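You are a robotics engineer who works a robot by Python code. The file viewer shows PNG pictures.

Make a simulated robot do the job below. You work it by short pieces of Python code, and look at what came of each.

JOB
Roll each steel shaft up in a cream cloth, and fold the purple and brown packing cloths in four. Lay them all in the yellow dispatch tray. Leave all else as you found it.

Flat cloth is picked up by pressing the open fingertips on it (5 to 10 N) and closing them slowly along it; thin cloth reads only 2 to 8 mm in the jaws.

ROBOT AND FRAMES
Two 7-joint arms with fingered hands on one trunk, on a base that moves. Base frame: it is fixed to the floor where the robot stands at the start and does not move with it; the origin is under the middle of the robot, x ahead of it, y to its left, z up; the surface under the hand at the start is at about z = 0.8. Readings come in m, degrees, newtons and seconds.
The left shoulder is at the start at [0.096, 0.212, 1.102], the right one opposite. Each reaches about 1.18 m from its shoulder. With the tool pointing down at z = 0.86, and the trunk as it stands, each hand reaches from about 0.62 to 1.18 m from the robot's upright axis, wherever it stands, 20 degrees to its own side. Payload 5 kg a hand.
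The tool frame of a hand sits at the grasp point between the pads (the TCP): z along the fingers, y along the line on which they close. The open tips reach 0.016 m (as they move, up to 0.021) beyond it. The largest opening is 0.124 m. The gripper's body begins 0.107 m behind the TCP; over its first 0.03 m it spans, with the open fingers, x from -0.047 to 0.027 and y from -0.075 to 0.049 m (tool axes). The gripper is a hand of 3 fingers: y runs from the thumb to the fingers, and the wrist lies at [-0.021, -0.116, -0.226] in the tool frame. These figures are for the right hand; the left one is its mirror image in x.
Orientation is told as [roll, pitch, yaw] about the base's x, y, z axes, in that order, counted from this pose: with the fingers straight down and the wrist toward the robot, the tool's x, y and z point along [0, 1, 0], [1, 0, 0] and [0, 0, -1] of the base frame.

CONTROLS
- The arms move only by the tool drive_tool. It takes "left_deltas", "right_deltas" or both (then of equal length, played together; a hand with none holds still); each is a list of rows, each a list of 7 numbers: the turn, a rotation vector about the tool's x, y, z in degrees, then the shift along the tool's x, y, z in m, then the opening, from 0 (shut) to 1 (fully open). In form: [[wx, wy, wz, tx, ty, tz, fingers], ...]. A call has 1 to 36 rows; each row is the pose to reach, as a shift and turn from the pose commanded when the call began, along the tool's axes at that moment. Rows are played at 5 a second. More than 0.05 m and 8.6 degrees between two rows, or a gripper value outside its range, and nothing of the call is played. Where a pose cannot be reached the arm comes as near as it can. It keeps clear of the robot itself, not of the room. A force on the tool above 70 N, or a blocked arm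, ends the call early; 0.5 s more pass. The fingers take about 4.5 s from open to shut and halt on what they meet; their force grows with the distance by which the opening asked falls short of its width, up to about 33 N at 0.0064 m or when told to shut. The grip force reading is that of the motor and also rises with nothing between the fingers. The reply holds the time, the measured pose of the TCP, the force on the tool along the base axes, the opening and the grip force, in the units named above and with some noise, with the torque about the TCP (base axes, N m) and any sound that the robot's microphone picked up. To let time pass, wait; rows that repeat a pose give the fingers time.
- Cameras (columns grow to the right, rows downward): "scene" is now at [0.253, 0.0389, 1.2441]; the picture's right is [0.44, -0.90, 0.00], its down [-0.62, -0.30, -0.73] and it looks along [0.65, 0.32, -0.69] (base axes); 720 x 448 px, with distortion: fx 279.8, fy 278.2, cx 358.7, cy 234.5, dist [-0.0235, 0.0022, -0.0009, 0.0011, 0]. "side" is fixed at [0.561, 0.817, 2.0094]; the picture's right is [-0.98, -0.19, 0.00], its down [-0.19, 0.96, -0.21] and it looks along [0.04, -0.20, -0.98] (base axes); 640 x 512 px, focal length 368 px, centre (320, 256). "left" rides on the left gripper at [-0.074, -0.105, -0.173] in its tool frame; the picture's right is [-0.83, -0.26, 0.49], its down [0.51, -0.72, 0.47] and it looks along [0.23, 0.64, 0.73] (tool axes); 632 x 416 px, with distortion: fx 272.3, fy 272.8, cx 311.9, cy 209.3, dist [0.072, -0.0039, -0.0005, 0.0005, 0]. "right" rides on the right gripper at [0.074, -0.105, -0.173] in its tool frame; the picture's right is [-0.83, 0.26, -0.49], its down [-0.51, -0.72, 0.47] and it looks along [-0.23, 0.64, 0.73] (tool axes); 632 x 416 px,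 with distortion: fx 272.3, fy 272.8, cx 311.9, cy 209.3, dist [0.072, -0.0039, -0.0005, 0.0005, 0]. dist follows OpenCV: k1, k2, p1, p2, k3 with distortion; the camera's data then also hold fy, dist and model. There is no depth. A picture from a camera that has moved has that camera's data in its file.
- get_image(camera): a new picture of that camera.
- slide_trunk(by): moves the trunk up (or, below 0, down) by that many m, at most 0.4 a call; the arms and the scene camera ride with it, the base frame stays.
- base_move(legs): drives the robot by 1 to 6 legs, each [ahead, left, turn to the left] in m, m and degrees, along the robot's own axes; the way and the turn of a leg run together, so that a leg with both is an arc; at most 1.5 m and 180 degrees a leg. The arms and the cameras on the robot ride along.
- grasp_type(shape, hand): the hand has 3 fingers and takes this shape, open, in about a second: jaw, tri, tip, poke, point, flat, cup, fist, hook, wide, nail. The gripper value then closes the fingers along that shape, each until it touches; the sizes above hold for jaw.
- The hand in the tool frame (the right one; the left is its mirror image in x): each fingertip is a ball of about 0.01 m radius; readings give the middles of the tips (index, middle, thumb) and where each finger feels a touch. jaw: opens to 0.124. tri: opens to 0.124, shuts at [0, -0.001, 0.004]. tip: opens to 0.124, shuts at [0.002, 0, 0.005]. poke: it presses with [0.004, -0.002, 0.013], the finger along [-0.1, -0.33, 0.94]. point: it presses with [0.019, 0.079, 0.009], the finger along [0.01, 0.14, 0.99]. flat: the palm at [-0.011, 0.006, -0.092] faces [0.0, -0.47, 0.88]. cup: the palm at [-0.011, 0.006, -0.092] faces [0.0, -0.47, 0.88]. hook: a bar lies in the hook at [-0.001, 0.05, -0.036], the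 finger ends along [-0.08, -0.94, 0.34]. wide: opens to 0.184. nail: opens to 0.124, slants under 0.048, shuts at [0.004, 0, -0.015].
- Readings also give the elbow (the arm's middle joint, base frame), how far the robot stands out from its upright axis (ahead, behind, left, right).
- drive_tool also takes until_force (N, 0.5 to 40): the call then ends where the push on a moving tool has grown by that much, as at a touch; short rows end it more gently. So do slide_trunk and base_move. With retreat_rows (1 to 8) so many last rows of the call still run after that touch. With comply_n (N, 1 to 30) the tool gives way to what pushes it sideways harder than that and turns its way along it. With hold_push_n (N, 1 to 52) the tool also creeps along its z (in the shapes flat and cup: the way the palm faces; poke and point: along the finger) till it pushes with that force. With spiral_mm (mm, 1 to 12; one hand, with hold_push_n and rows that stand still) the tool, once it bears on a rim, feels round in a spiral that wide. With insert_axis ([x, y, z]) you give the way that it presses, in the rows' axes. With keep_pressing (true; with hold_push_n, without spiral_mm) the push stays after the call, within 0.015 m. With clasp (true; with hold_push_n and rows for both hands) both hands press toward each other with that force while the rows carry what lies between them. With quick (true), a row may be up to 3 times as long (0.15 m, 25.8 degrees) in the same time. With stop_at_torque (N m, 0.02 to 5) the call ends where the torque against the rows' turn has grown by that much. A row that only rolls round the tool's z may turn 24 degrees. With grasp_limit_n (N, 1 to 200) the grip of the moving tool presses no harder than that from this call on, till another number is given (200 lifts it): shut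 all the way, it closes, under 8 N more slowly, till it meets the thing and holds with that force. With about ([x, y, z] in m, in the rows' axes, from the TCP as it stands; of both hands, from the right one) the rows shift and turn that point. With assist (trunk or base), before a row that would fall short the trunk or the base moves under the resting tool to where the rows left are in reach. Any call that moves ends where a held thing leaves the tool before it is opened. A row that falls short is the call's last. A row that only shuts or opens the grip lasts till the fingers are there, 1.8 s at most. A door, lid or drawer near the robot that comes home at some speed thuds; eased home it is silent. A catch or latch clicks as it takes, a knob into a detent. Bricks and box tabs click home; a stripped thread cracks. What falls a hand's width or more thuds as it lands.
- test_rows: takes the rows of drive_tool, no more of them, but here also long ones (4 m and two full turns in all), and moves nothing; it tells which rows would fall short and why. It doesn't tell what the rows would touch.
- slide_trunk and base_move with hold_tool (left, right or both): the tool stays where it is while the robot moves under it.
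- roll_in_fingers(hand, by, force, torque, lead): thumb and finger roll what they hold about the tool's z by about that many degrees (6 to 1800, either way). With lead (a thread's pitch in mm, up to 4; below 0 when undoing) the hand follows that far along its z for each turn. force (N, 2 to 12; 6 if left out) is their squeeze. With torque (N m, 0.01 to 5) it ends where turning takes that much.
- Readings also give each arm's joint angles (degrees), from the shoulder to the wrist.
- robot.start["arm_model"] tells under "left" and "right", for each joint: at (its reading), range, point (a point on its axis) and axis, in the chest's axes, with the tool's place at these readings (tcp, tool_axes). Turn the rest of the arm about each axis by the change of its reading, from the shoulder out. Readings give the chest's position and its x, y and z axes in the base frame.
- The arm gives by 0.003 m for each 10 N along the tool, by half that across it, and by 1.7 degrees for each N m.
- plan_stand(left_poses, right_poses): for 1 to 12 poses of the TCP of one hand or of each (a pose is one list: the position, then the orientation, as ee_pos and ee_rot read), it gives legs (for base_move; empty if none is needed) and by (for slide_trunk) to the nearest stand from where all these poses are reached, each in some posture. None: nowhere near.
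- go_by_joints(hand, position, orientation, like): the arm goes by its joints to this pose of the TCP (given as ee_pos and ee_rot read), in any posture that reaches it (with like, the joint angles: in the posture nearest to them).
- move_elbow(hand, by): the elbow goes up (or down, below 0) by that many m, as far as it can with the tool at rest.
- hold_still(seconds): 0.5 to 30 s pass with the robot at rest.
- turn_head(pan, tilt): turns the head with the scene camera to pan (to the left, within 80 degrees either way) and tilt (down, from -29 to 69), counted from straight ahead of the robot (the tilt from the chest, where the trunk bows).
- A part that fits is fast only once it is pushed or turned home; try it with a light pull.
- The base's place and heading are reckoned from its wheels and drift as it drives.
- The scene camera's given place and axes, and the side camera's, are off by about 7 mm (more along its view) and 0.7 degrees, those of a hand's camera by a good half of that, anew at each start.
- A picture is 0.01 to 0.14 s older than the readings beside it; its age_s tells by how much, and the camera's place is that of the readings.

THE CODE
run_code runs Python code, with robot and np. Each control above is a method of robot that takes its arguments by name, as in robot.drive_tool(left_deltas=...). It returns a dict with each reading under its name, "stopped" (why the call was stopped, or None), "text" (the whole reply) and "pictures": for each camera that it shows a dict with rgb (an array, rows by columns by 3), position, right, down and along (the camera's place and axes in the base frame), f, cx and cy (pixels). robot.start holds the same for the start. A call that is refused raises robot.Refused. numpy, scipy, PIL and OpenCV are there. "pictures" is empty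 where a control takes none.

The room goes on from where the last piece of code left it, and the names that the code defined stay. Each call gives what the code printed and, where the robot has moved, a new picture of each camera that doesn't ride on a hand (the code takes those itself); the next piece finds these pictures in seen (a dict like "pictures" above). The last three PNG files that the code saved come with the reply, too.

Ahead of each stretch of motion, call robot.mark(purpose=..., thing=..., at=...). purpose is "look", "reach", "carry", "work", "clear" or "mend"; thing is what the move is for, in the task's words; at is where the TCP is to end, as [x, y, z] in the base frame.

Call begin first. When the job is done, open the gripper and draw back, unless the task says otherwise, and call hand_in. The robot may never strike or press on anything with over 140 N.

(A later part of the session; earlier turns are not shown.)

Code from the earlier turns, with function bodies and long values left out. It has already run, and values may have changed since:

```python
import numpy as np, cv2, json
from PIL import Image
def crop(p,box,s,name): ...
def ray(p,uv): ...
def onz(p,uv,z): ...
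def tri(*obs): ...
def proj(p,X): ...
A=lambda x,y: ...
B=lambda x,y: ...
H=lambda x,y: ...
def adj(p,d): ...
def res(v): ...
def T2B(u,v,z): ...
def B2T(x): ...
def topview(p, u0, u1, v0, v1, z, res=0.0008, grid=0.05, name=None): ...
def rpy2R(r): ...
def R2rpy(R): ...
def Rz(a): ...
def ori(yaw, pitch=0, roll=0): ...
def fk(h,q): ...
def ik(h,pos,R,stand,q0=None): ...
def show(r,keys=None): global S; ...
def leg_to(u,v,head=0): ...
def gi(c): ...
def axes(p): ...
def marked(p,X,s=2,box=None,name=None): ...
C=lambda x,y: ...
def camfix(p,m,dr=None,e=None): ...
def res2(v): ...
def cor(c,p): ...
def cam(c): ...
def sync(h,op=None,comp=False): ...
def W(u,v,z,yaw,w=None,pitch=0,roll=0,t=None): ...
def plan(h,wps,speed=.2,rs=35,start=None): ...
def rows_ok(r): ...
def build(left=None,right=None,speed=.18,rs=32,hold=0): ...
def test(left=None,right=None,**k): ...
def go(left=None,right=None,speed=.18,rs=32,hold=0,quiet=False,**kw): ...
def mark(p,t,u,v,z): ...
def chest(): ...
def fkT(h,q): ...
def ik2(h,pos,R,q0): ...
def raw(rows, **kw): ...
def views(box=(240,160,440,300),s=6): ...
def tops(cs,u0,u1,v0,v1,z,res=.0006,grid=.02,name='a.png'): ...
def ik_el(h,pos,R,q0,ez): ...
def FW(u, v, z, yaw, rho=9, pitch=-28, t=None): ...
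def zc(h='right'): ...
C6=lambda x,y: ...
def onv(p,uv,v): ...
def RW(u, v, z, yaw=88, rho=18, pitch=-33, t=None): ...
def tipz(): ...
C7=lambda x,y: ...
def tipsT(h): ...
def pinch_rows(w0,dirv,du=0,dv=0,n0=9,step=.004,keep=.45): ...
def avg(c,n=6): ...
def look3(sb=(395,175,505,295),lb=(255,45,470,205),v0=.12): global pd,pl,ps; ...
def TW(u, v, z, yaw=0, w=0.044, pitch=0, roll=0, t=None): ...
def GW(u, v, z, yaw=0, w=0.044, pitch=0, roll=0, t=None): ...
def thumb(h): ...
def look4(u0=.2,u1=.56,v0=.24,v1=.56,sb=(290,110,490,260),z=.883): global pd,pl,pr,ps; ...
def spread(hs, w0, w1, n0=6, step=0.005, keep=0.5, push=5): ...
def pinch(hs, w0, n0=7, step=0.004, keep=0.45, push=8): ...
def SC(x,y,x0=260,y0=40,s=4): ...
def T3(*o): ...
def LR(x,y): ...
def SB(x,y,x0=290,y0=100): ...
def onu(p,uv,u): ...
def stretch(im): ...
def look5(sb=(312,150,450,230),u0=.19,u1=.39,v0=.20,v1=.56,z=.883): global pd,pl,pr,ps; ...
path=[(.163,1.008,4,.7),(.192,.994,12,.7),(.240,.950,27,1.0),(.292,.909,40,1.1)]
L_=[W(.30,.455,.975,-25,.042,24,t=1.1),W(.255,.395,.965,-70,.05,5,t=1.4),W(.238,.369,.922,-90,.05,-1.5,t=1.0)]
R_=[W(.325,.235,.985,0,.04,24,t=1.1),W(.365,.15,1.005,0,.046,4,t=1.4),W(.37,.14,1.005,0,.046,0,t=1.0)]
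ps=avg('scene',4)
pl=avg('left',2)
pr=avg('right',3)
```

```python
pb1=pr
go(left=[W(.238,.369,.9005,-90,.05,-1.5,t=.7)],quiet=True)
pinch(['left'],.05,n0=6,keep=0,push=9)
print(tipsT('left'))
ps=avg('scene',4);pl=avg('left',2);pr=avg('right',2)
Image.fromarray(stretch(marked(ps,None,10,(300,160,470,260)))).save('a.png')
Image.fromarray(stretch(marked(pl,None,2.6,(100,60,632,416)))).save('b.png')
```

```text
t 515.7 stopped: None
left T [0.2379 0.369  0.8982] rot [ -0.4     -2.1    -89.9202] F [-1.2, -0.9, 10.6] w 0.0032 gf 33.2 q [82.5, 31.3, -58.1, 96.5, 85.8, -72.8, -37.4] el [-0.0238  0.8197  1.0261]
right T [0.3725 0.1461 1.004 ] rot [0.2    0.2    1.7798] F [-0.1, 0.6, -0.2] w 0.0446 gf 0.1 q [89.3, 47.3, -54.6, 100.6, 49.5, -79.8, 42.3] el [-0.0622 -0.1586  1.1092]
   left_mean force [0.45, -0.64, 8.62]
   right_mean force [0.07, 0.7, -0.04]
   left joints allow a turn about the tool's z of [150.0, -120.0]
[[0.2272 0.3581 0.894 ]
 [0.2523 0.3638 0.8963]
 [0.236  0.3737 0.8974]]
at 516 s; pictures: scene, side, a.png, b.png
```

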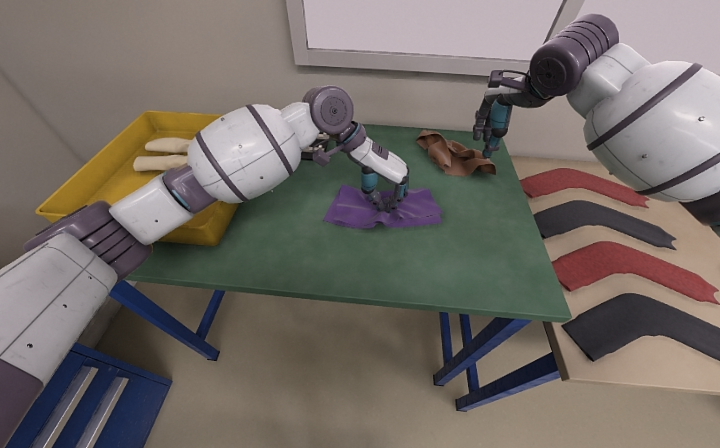

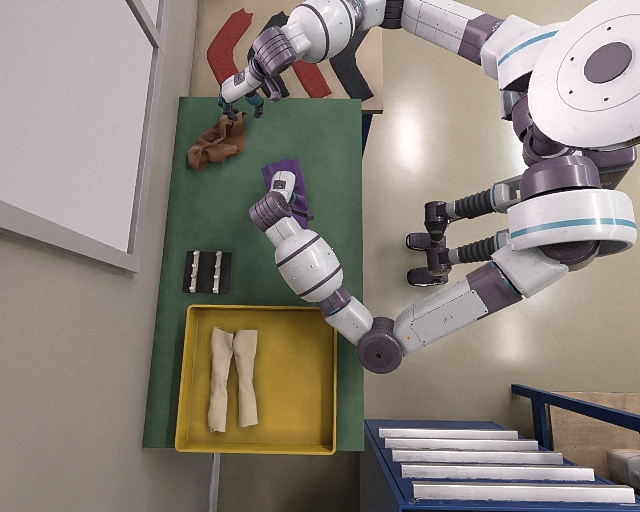

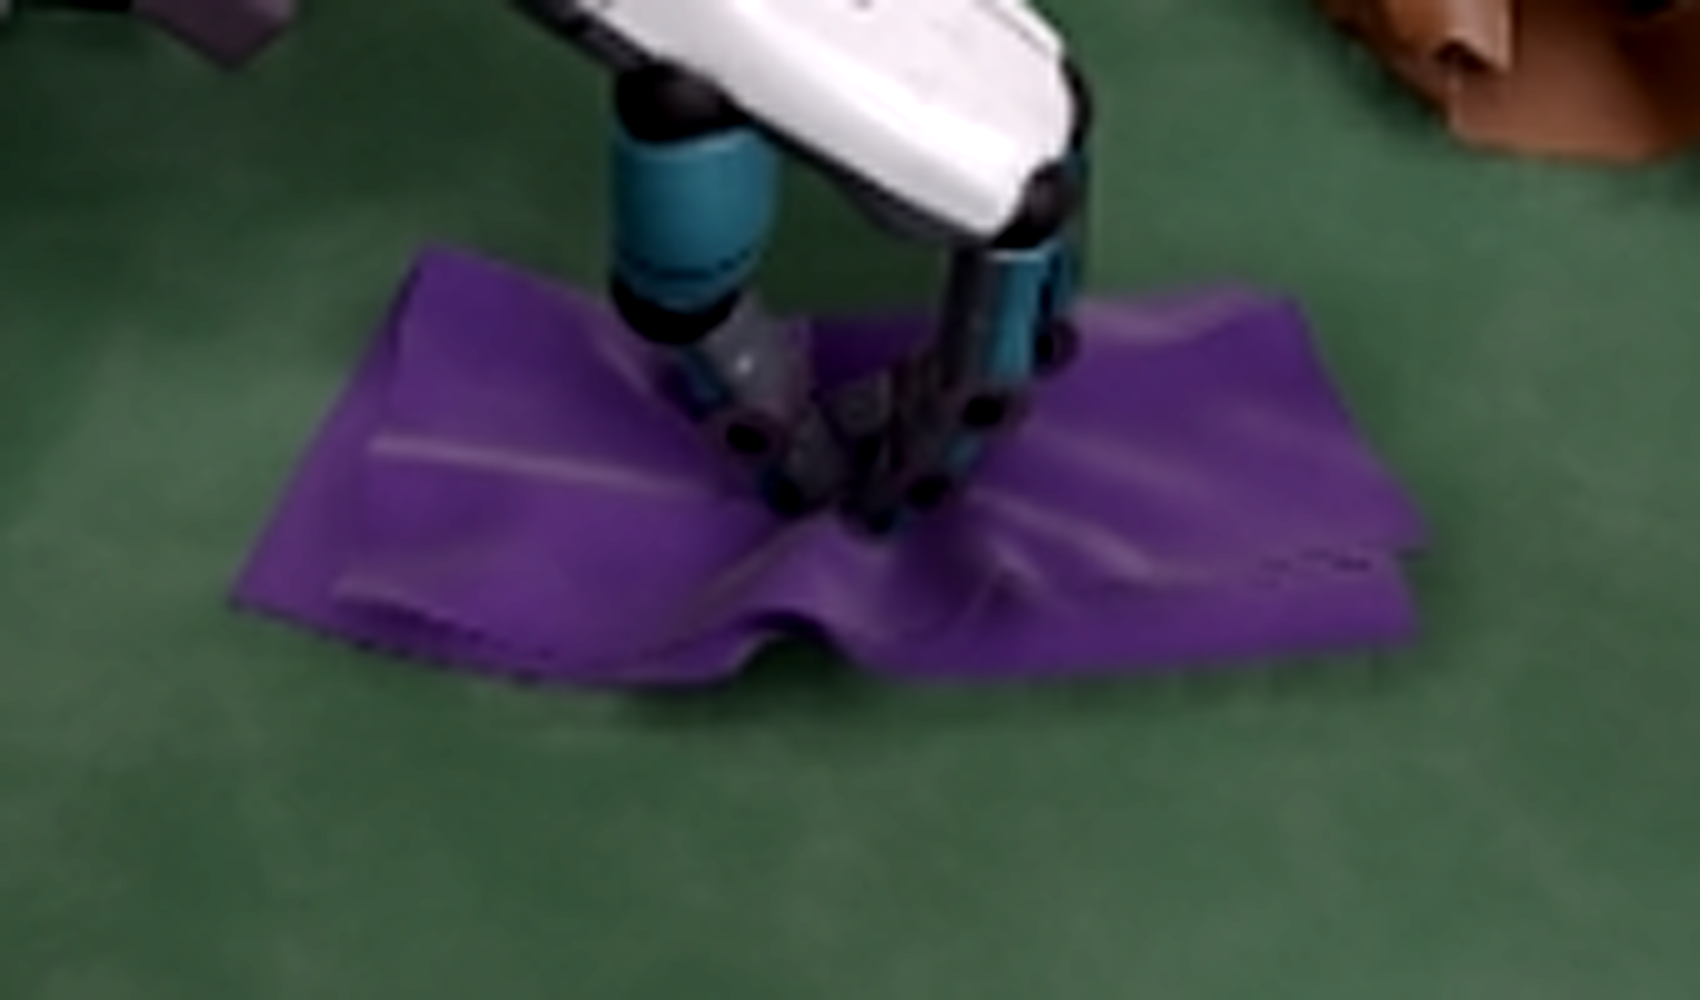

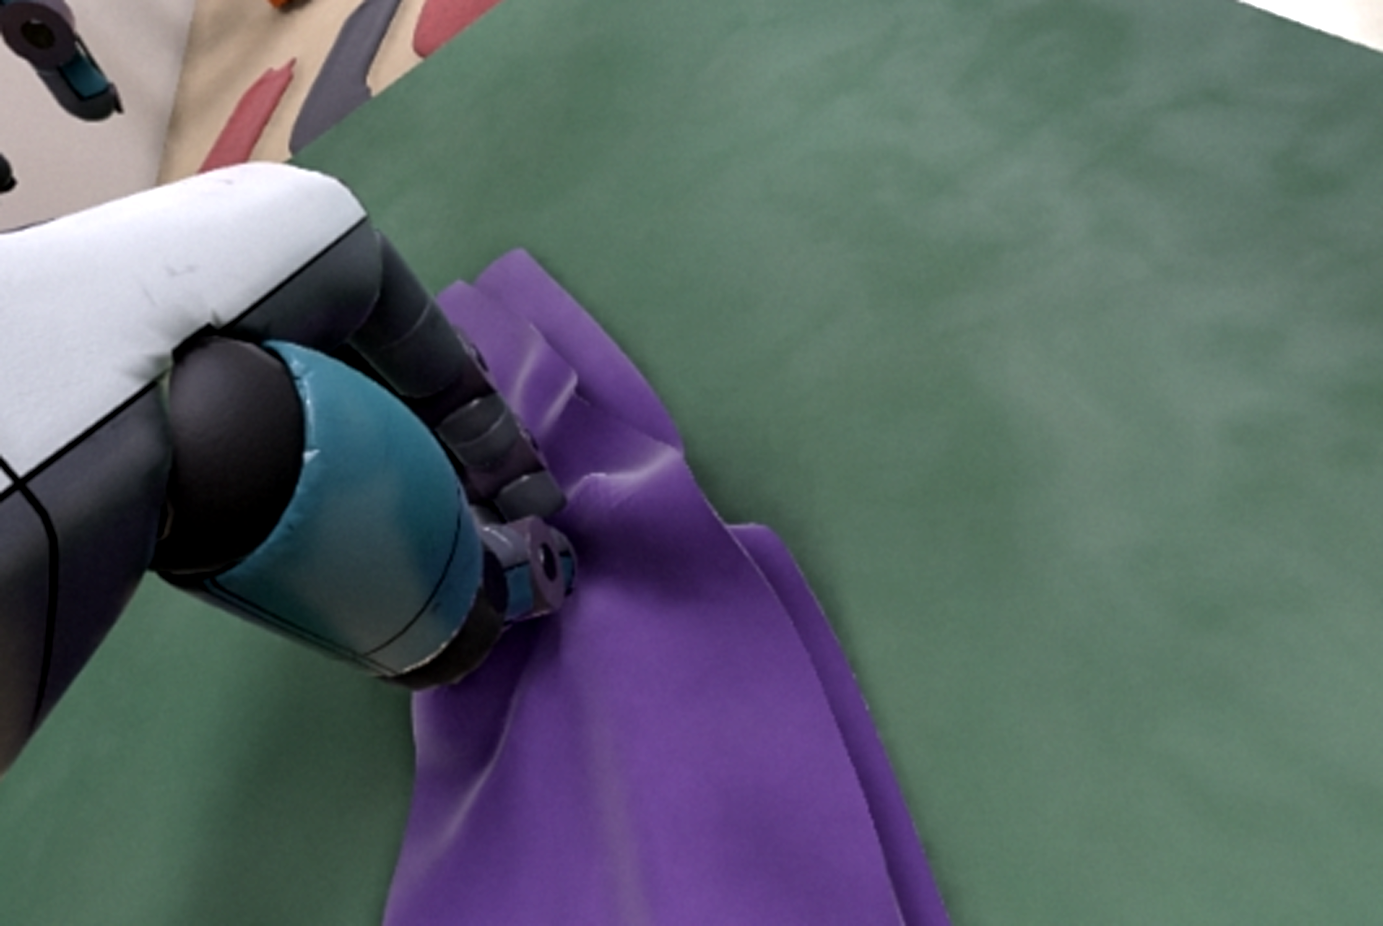

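```python
mark('carry','purple packing cloth',.238,.369,1.06)
go(left=[W(.238,.369,.938,-90,0,-1,t=1.1)],hold=1)
print(tipsT('left'))
ps=avg('scene',4);pl=avg('left',2);pr=avg('right',2)
x=marked(ps,None,10,(300,160,470,260)).astype(float)/255
Image.fromarray((np.clip(x**.7*1.25,0,1)*255).astype(np.uint8)).save('a.png')
Image.fromarray(stretch(marked(pl,None,2.6,(100,60,632,416)))).save('b.png')
Image.fromarray(stretch(marked(pr,None,4,(0,200,250,416)))).save('c.png')
```

```text
t 517.7 stopped: None
left T [0.2382 0.3699 0.9367] rot [ -0.4     -1.3    -89.9202] F [0.5, -0.5, -0.7] w 0.0025 gf 33.0 q [85.1, 31.2, -57.1, 97.7, 86.8, -75.7, -34.8] el [-0.0127  0.819   1.043 ]
right T [0.3732 0.146  1.0034] rot [0.2    0.3    1.7798] F [0.0, 0.5, 0.2] w 0.0446 gf 0.0 q [89.3, 47.3, -54.6, 100.6, 49.5, -79.8, 42.3] el [-0.0623 -0.1594  1.1089]
   left joints allow a turn about the tool's z of [150.0, -180.0]
[[0.235  0.3573 0.9324]
 [0.2526 0.3647 0.9347]
 [0.2363 0.3765 0.9357]]
at 518 s; pictures: scene, side, a.png, b.png, c.png
```

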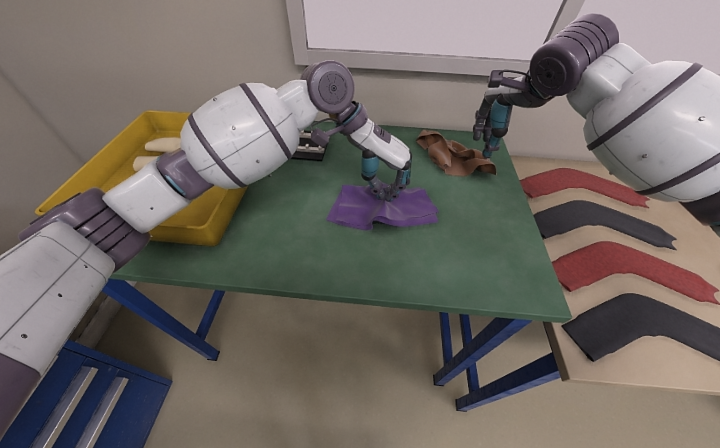

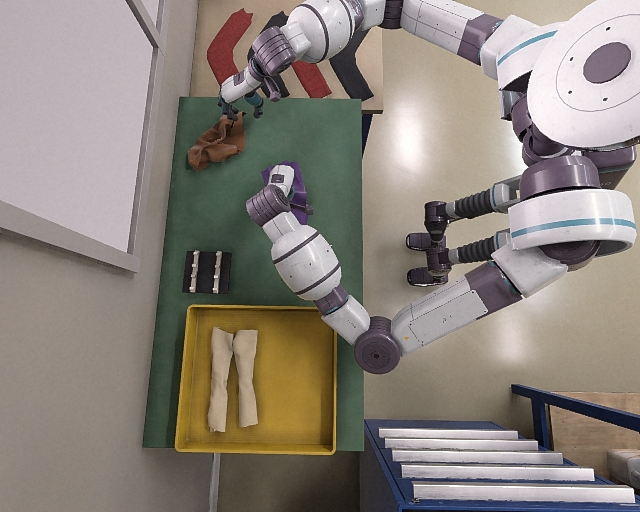

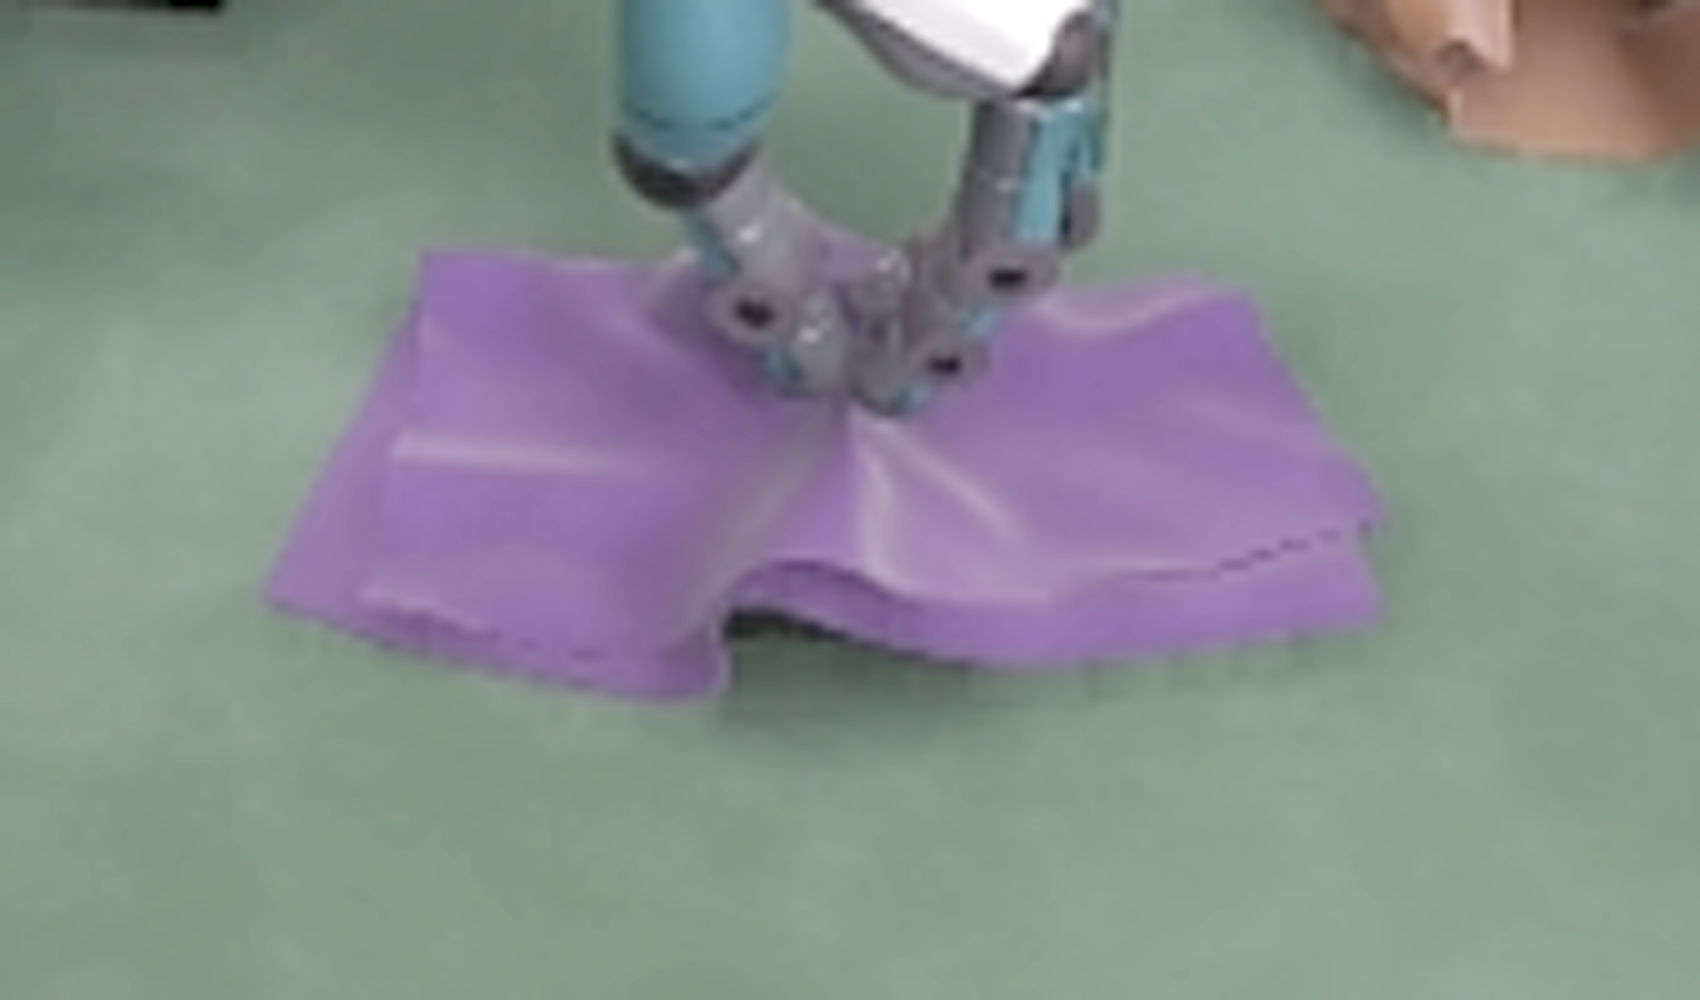

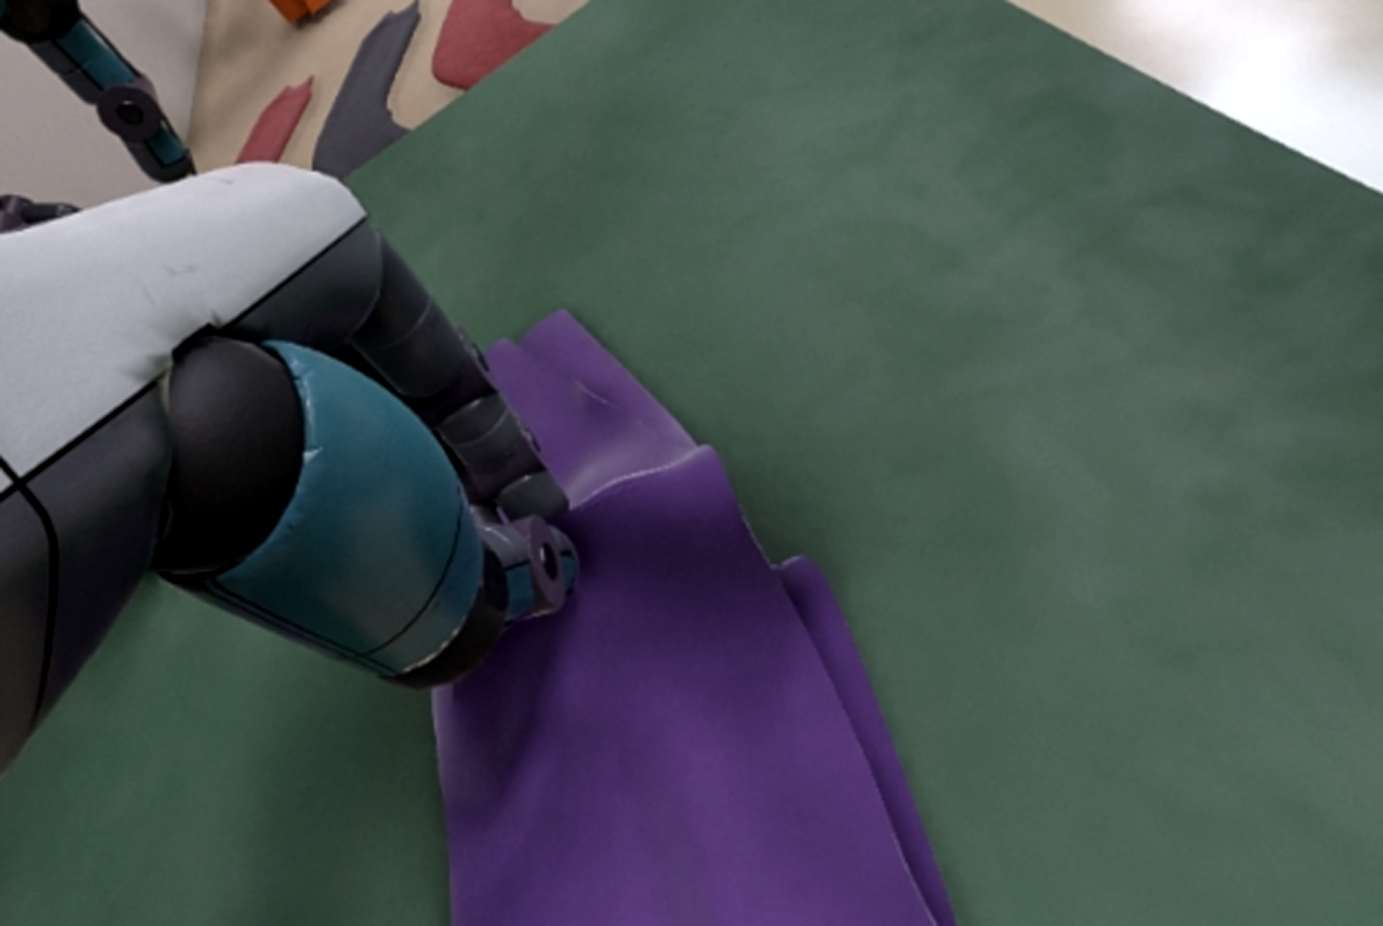

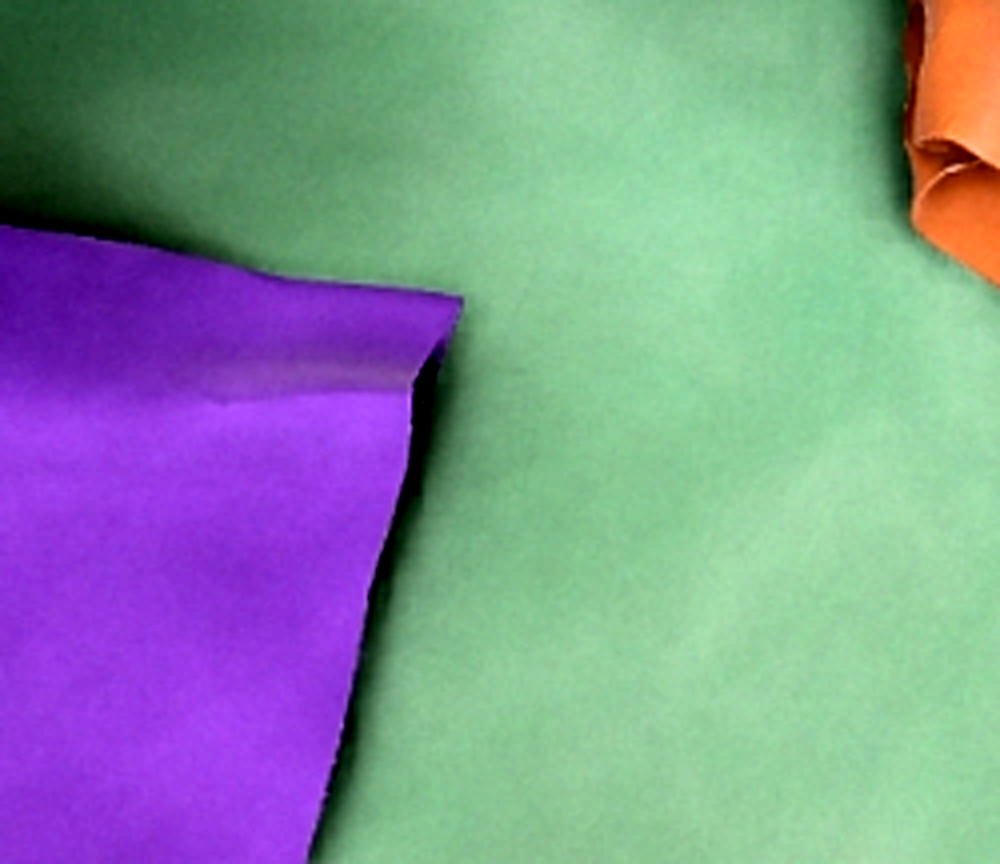

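```python
ps0,pl0=ps,pl
go(left=[W(.238,.369,.958,-90,0,-1,t=.7)],hold=1,quiet=True)
ps=avg('scene',6);pl=avg('left',2)
g=lambda p:(np.clip((marked(p,None,10,(310,170,460,245)).astype(float)/255)**.8*1.5,0,1)*255).astype(np.uint8)
Image.fromarray(np.vstack([g(ps0),g(ps)])).save('a.png')
Image.fromarray(stretch(marked(pl,None,3.6,(220,140,520,416)))).save('b.png')
```

```text
at 519 s; pictures: scene, side, a.png, b.png
```

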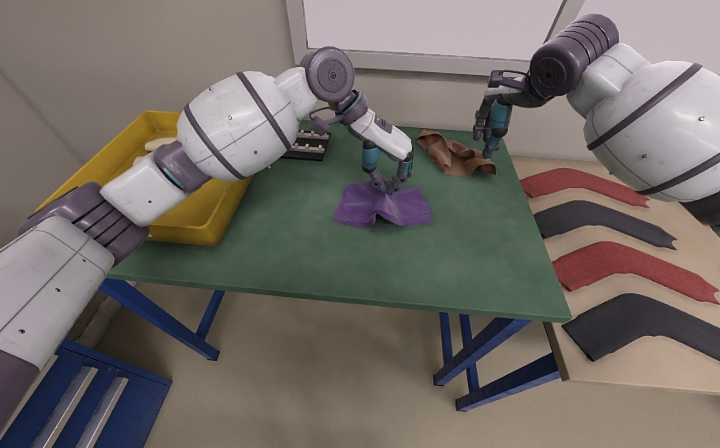

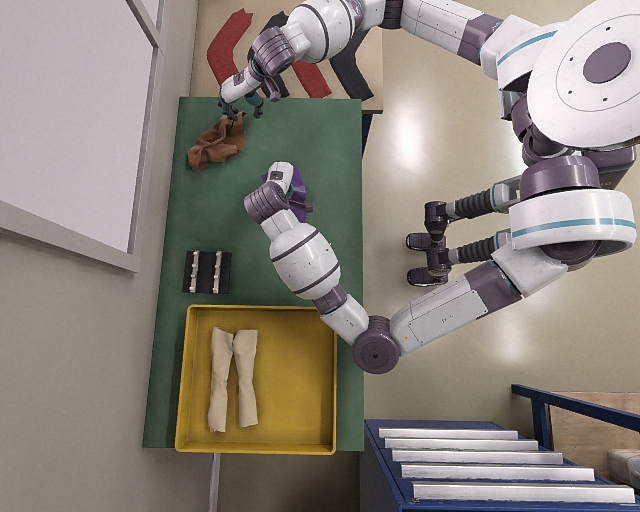

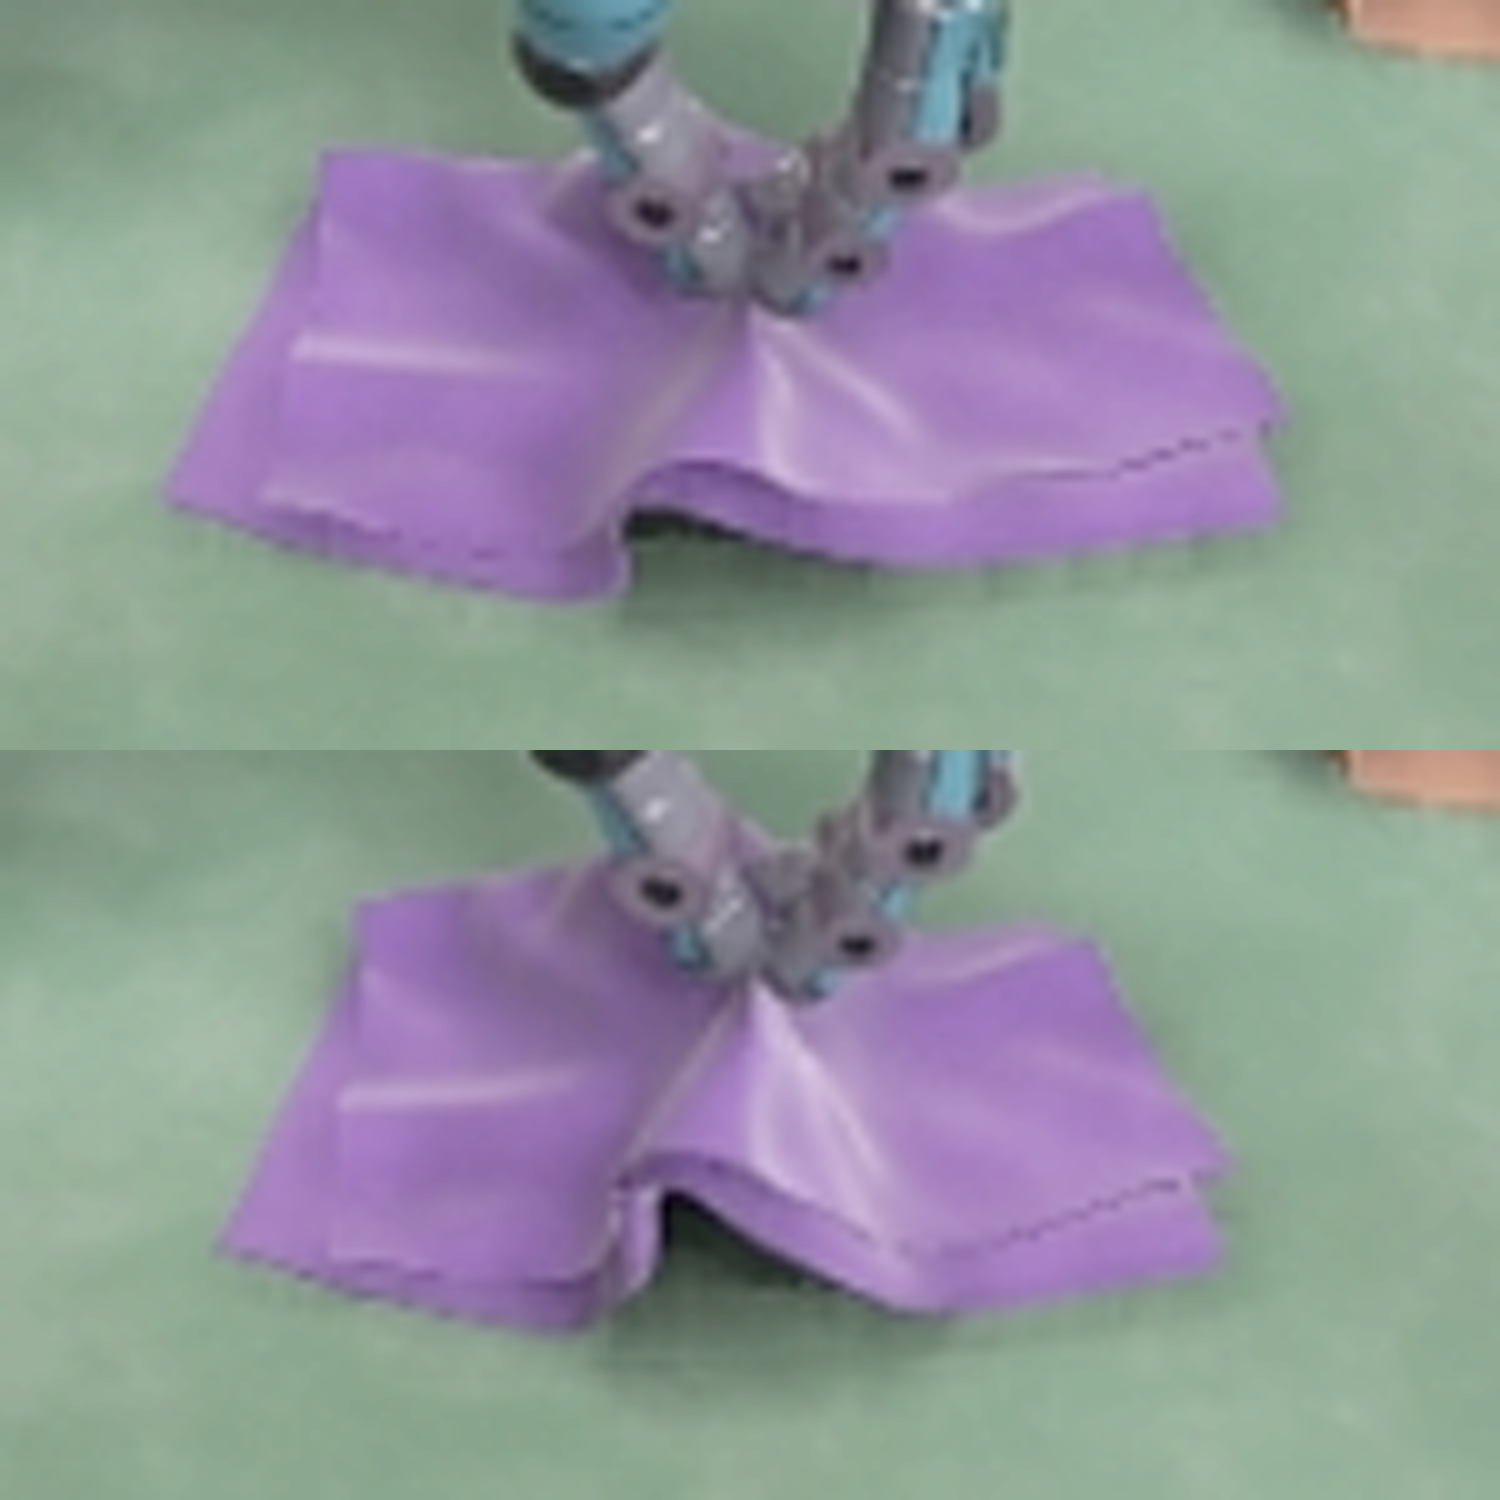

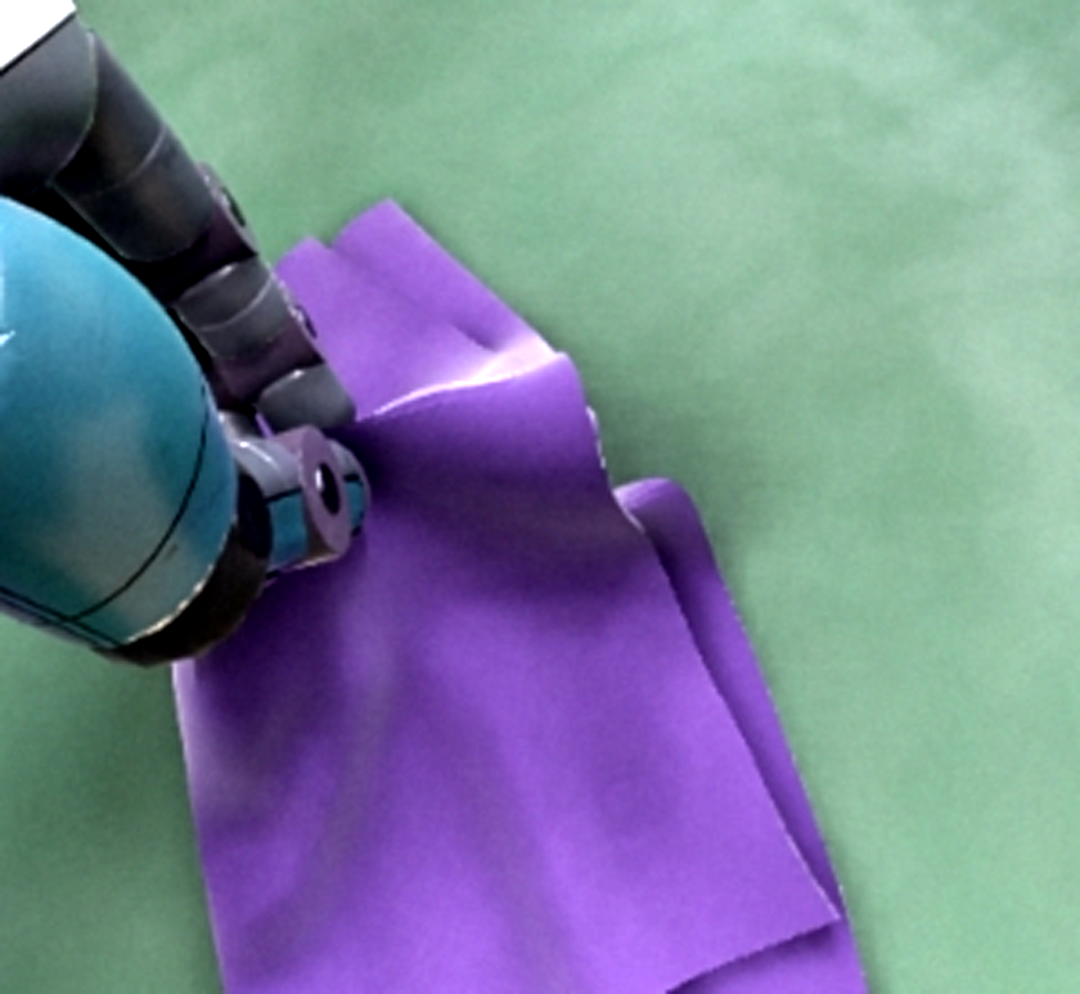

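```python
go(left=[W(.238,.369,1.0,-90,0,0,t=1.0)],quiet=True)
ps=avg('scene',6);pl=avg('left',2)
g=lambda p:(np.clip((marked(p,None,10,(320,145,450,245)).astype(float)/255)**.8*1.5,0,1)*255).astype(np.uint8)
Image.fromarray(g(ps)).save('a.png')
Image.fromarray(stretch(marked(pl,None,3.6,(220,140,520,416)))).save('b.png')
```

```text
at 520 s; pictures: scene, side, a.png, b.png
```

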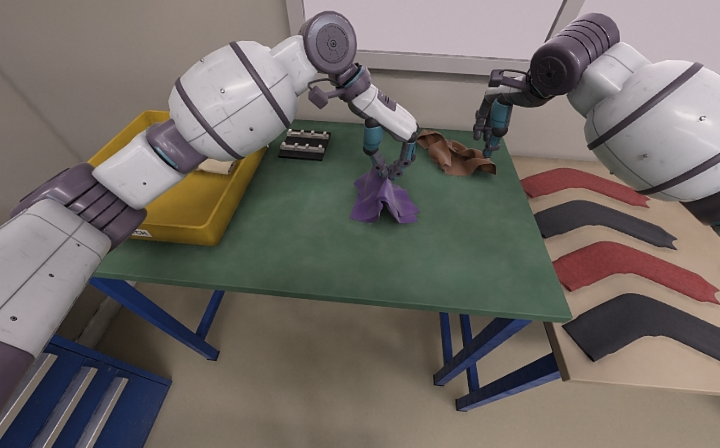

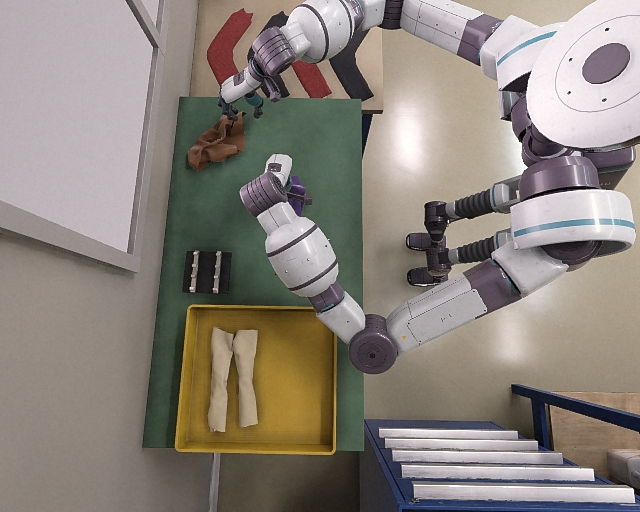

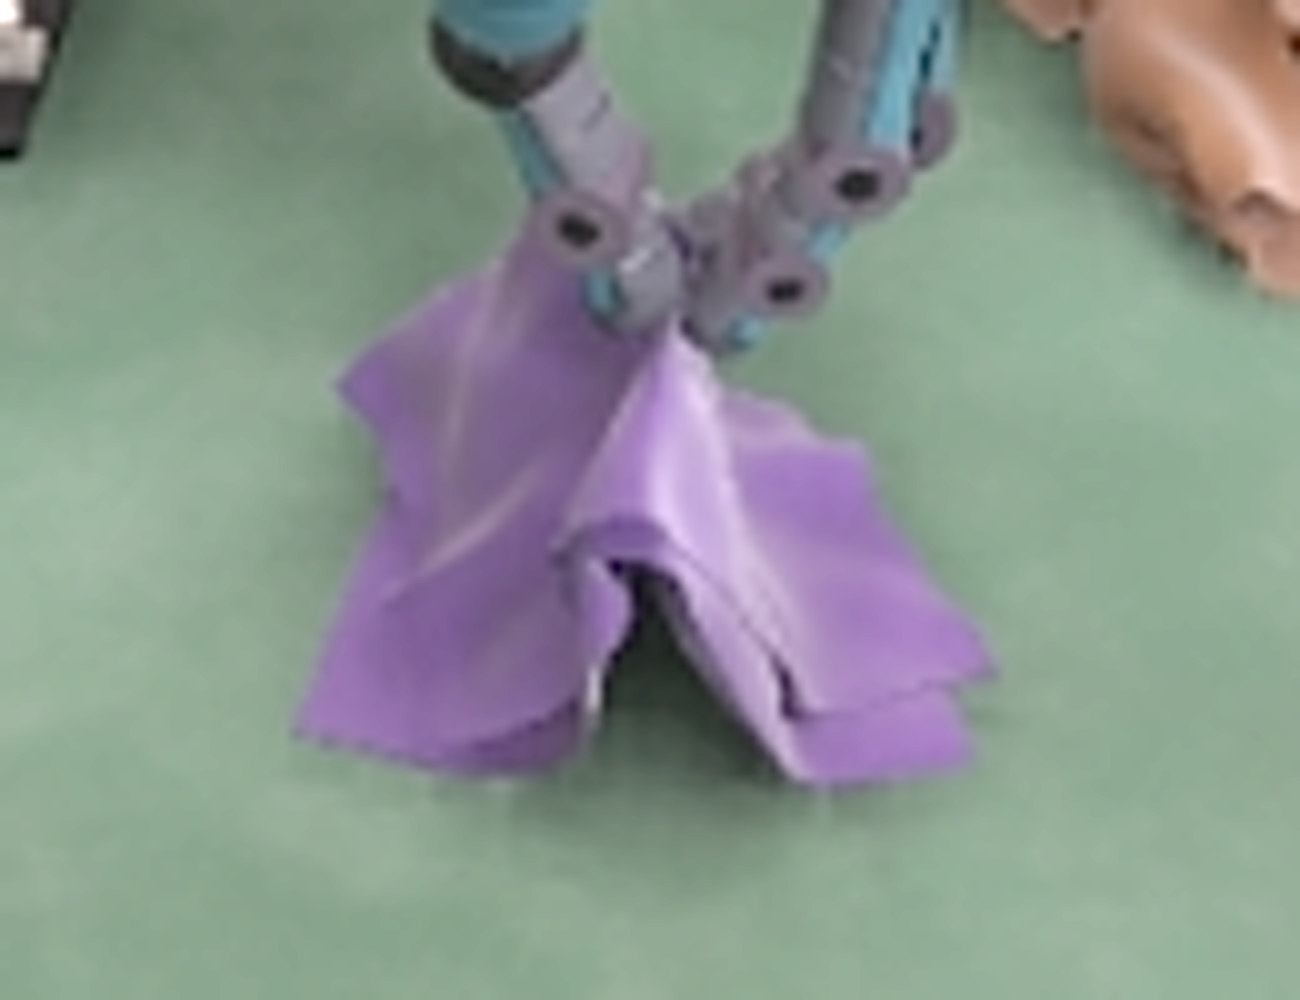

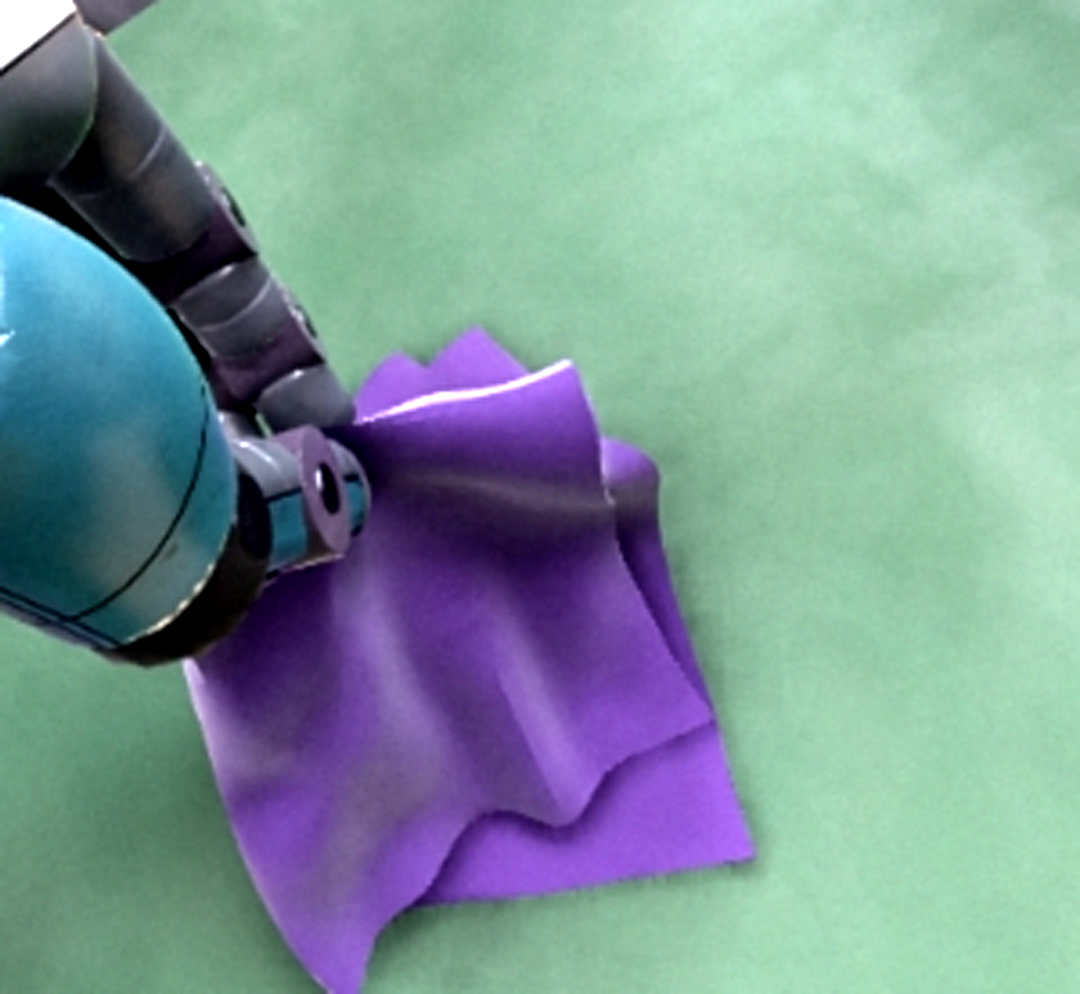

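```python
for nm,px in(('bl',(349.5,218.7)),('br',(417.5,221)),('tr',(419.8,212.3))):
    print(nm,onz(ps,px,.883))
print('bl left cam',onz(pl,(220+752/3.6,140+858/3.6),.883))
print('br left cam',onz(pl,(220+478/3.6,140+328/3.6),.883))
print(tipsT('left'))
```

```text
bl [0.6932 0.4803 0.883 ]
br [0.7317 0.3228 0.883 ]
tr [0.7615 0.3215 0.883 ]
bl left cam [0.6968 0.4801 0.883 ]
br left cam [0.7308 0.32   0.883 ]
[[0.236  0.3574 0.9937]
 [0.2536 0.3647 0.9961]
 [0.2373 0.3765 0.9973]]
at 520 s; pictures: none, as the robot has not moved
```

```python
mark('carry','purple packing cloth',.20,.50,1.12)
go(left=[W(.238,.372,1.06,-88,0,0,t=.9),W(.215,.48,1.12,-60,0,0,t=1.6)],hold=1)
ps=avg('scene',6);pl=avg('left',2);pr=avg('right',2)
g=lambda p:(np.clip((marked(p,None,7,(250,70,430,250)).astype(float)/255)**.8*1.5,0,1)*255).astype(np.uint8)
Image.fromarray(g(ps)).save('a.png')
Image.fromarray(stretch(marked(pl,None,3.6,(220,140,520,416)))).save('b.png')
```

```text
t 523.6 stopped: None
left T [0.2179 0.4816 1.1179] rot [ -0.5     -0.1    -60.0202] F [0.7, -0.2, -0.7] w 0.0023 gf 32.9 q [94.5, 44.7, -49.0, 112.4, 84.4, -81.6, 0.3] el [-0.0444  0.9139  1.135 ]
right T [0.3734 0.1458 1.003 ] rot [0.2    0.3    1.7798] F [0.3, 0.5, -0.2] w 0.0446 gf 0.1 q [89.4, 47.4, -54.6, 100.7, 49.5, -79.8, 42.3] el [-0.0624 -0.1594  1.1082]
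   left joints allow a turn about the tool's z of [170.0, -190.0]
at 525 s; pictures: scene, side, a.png, b.png
```

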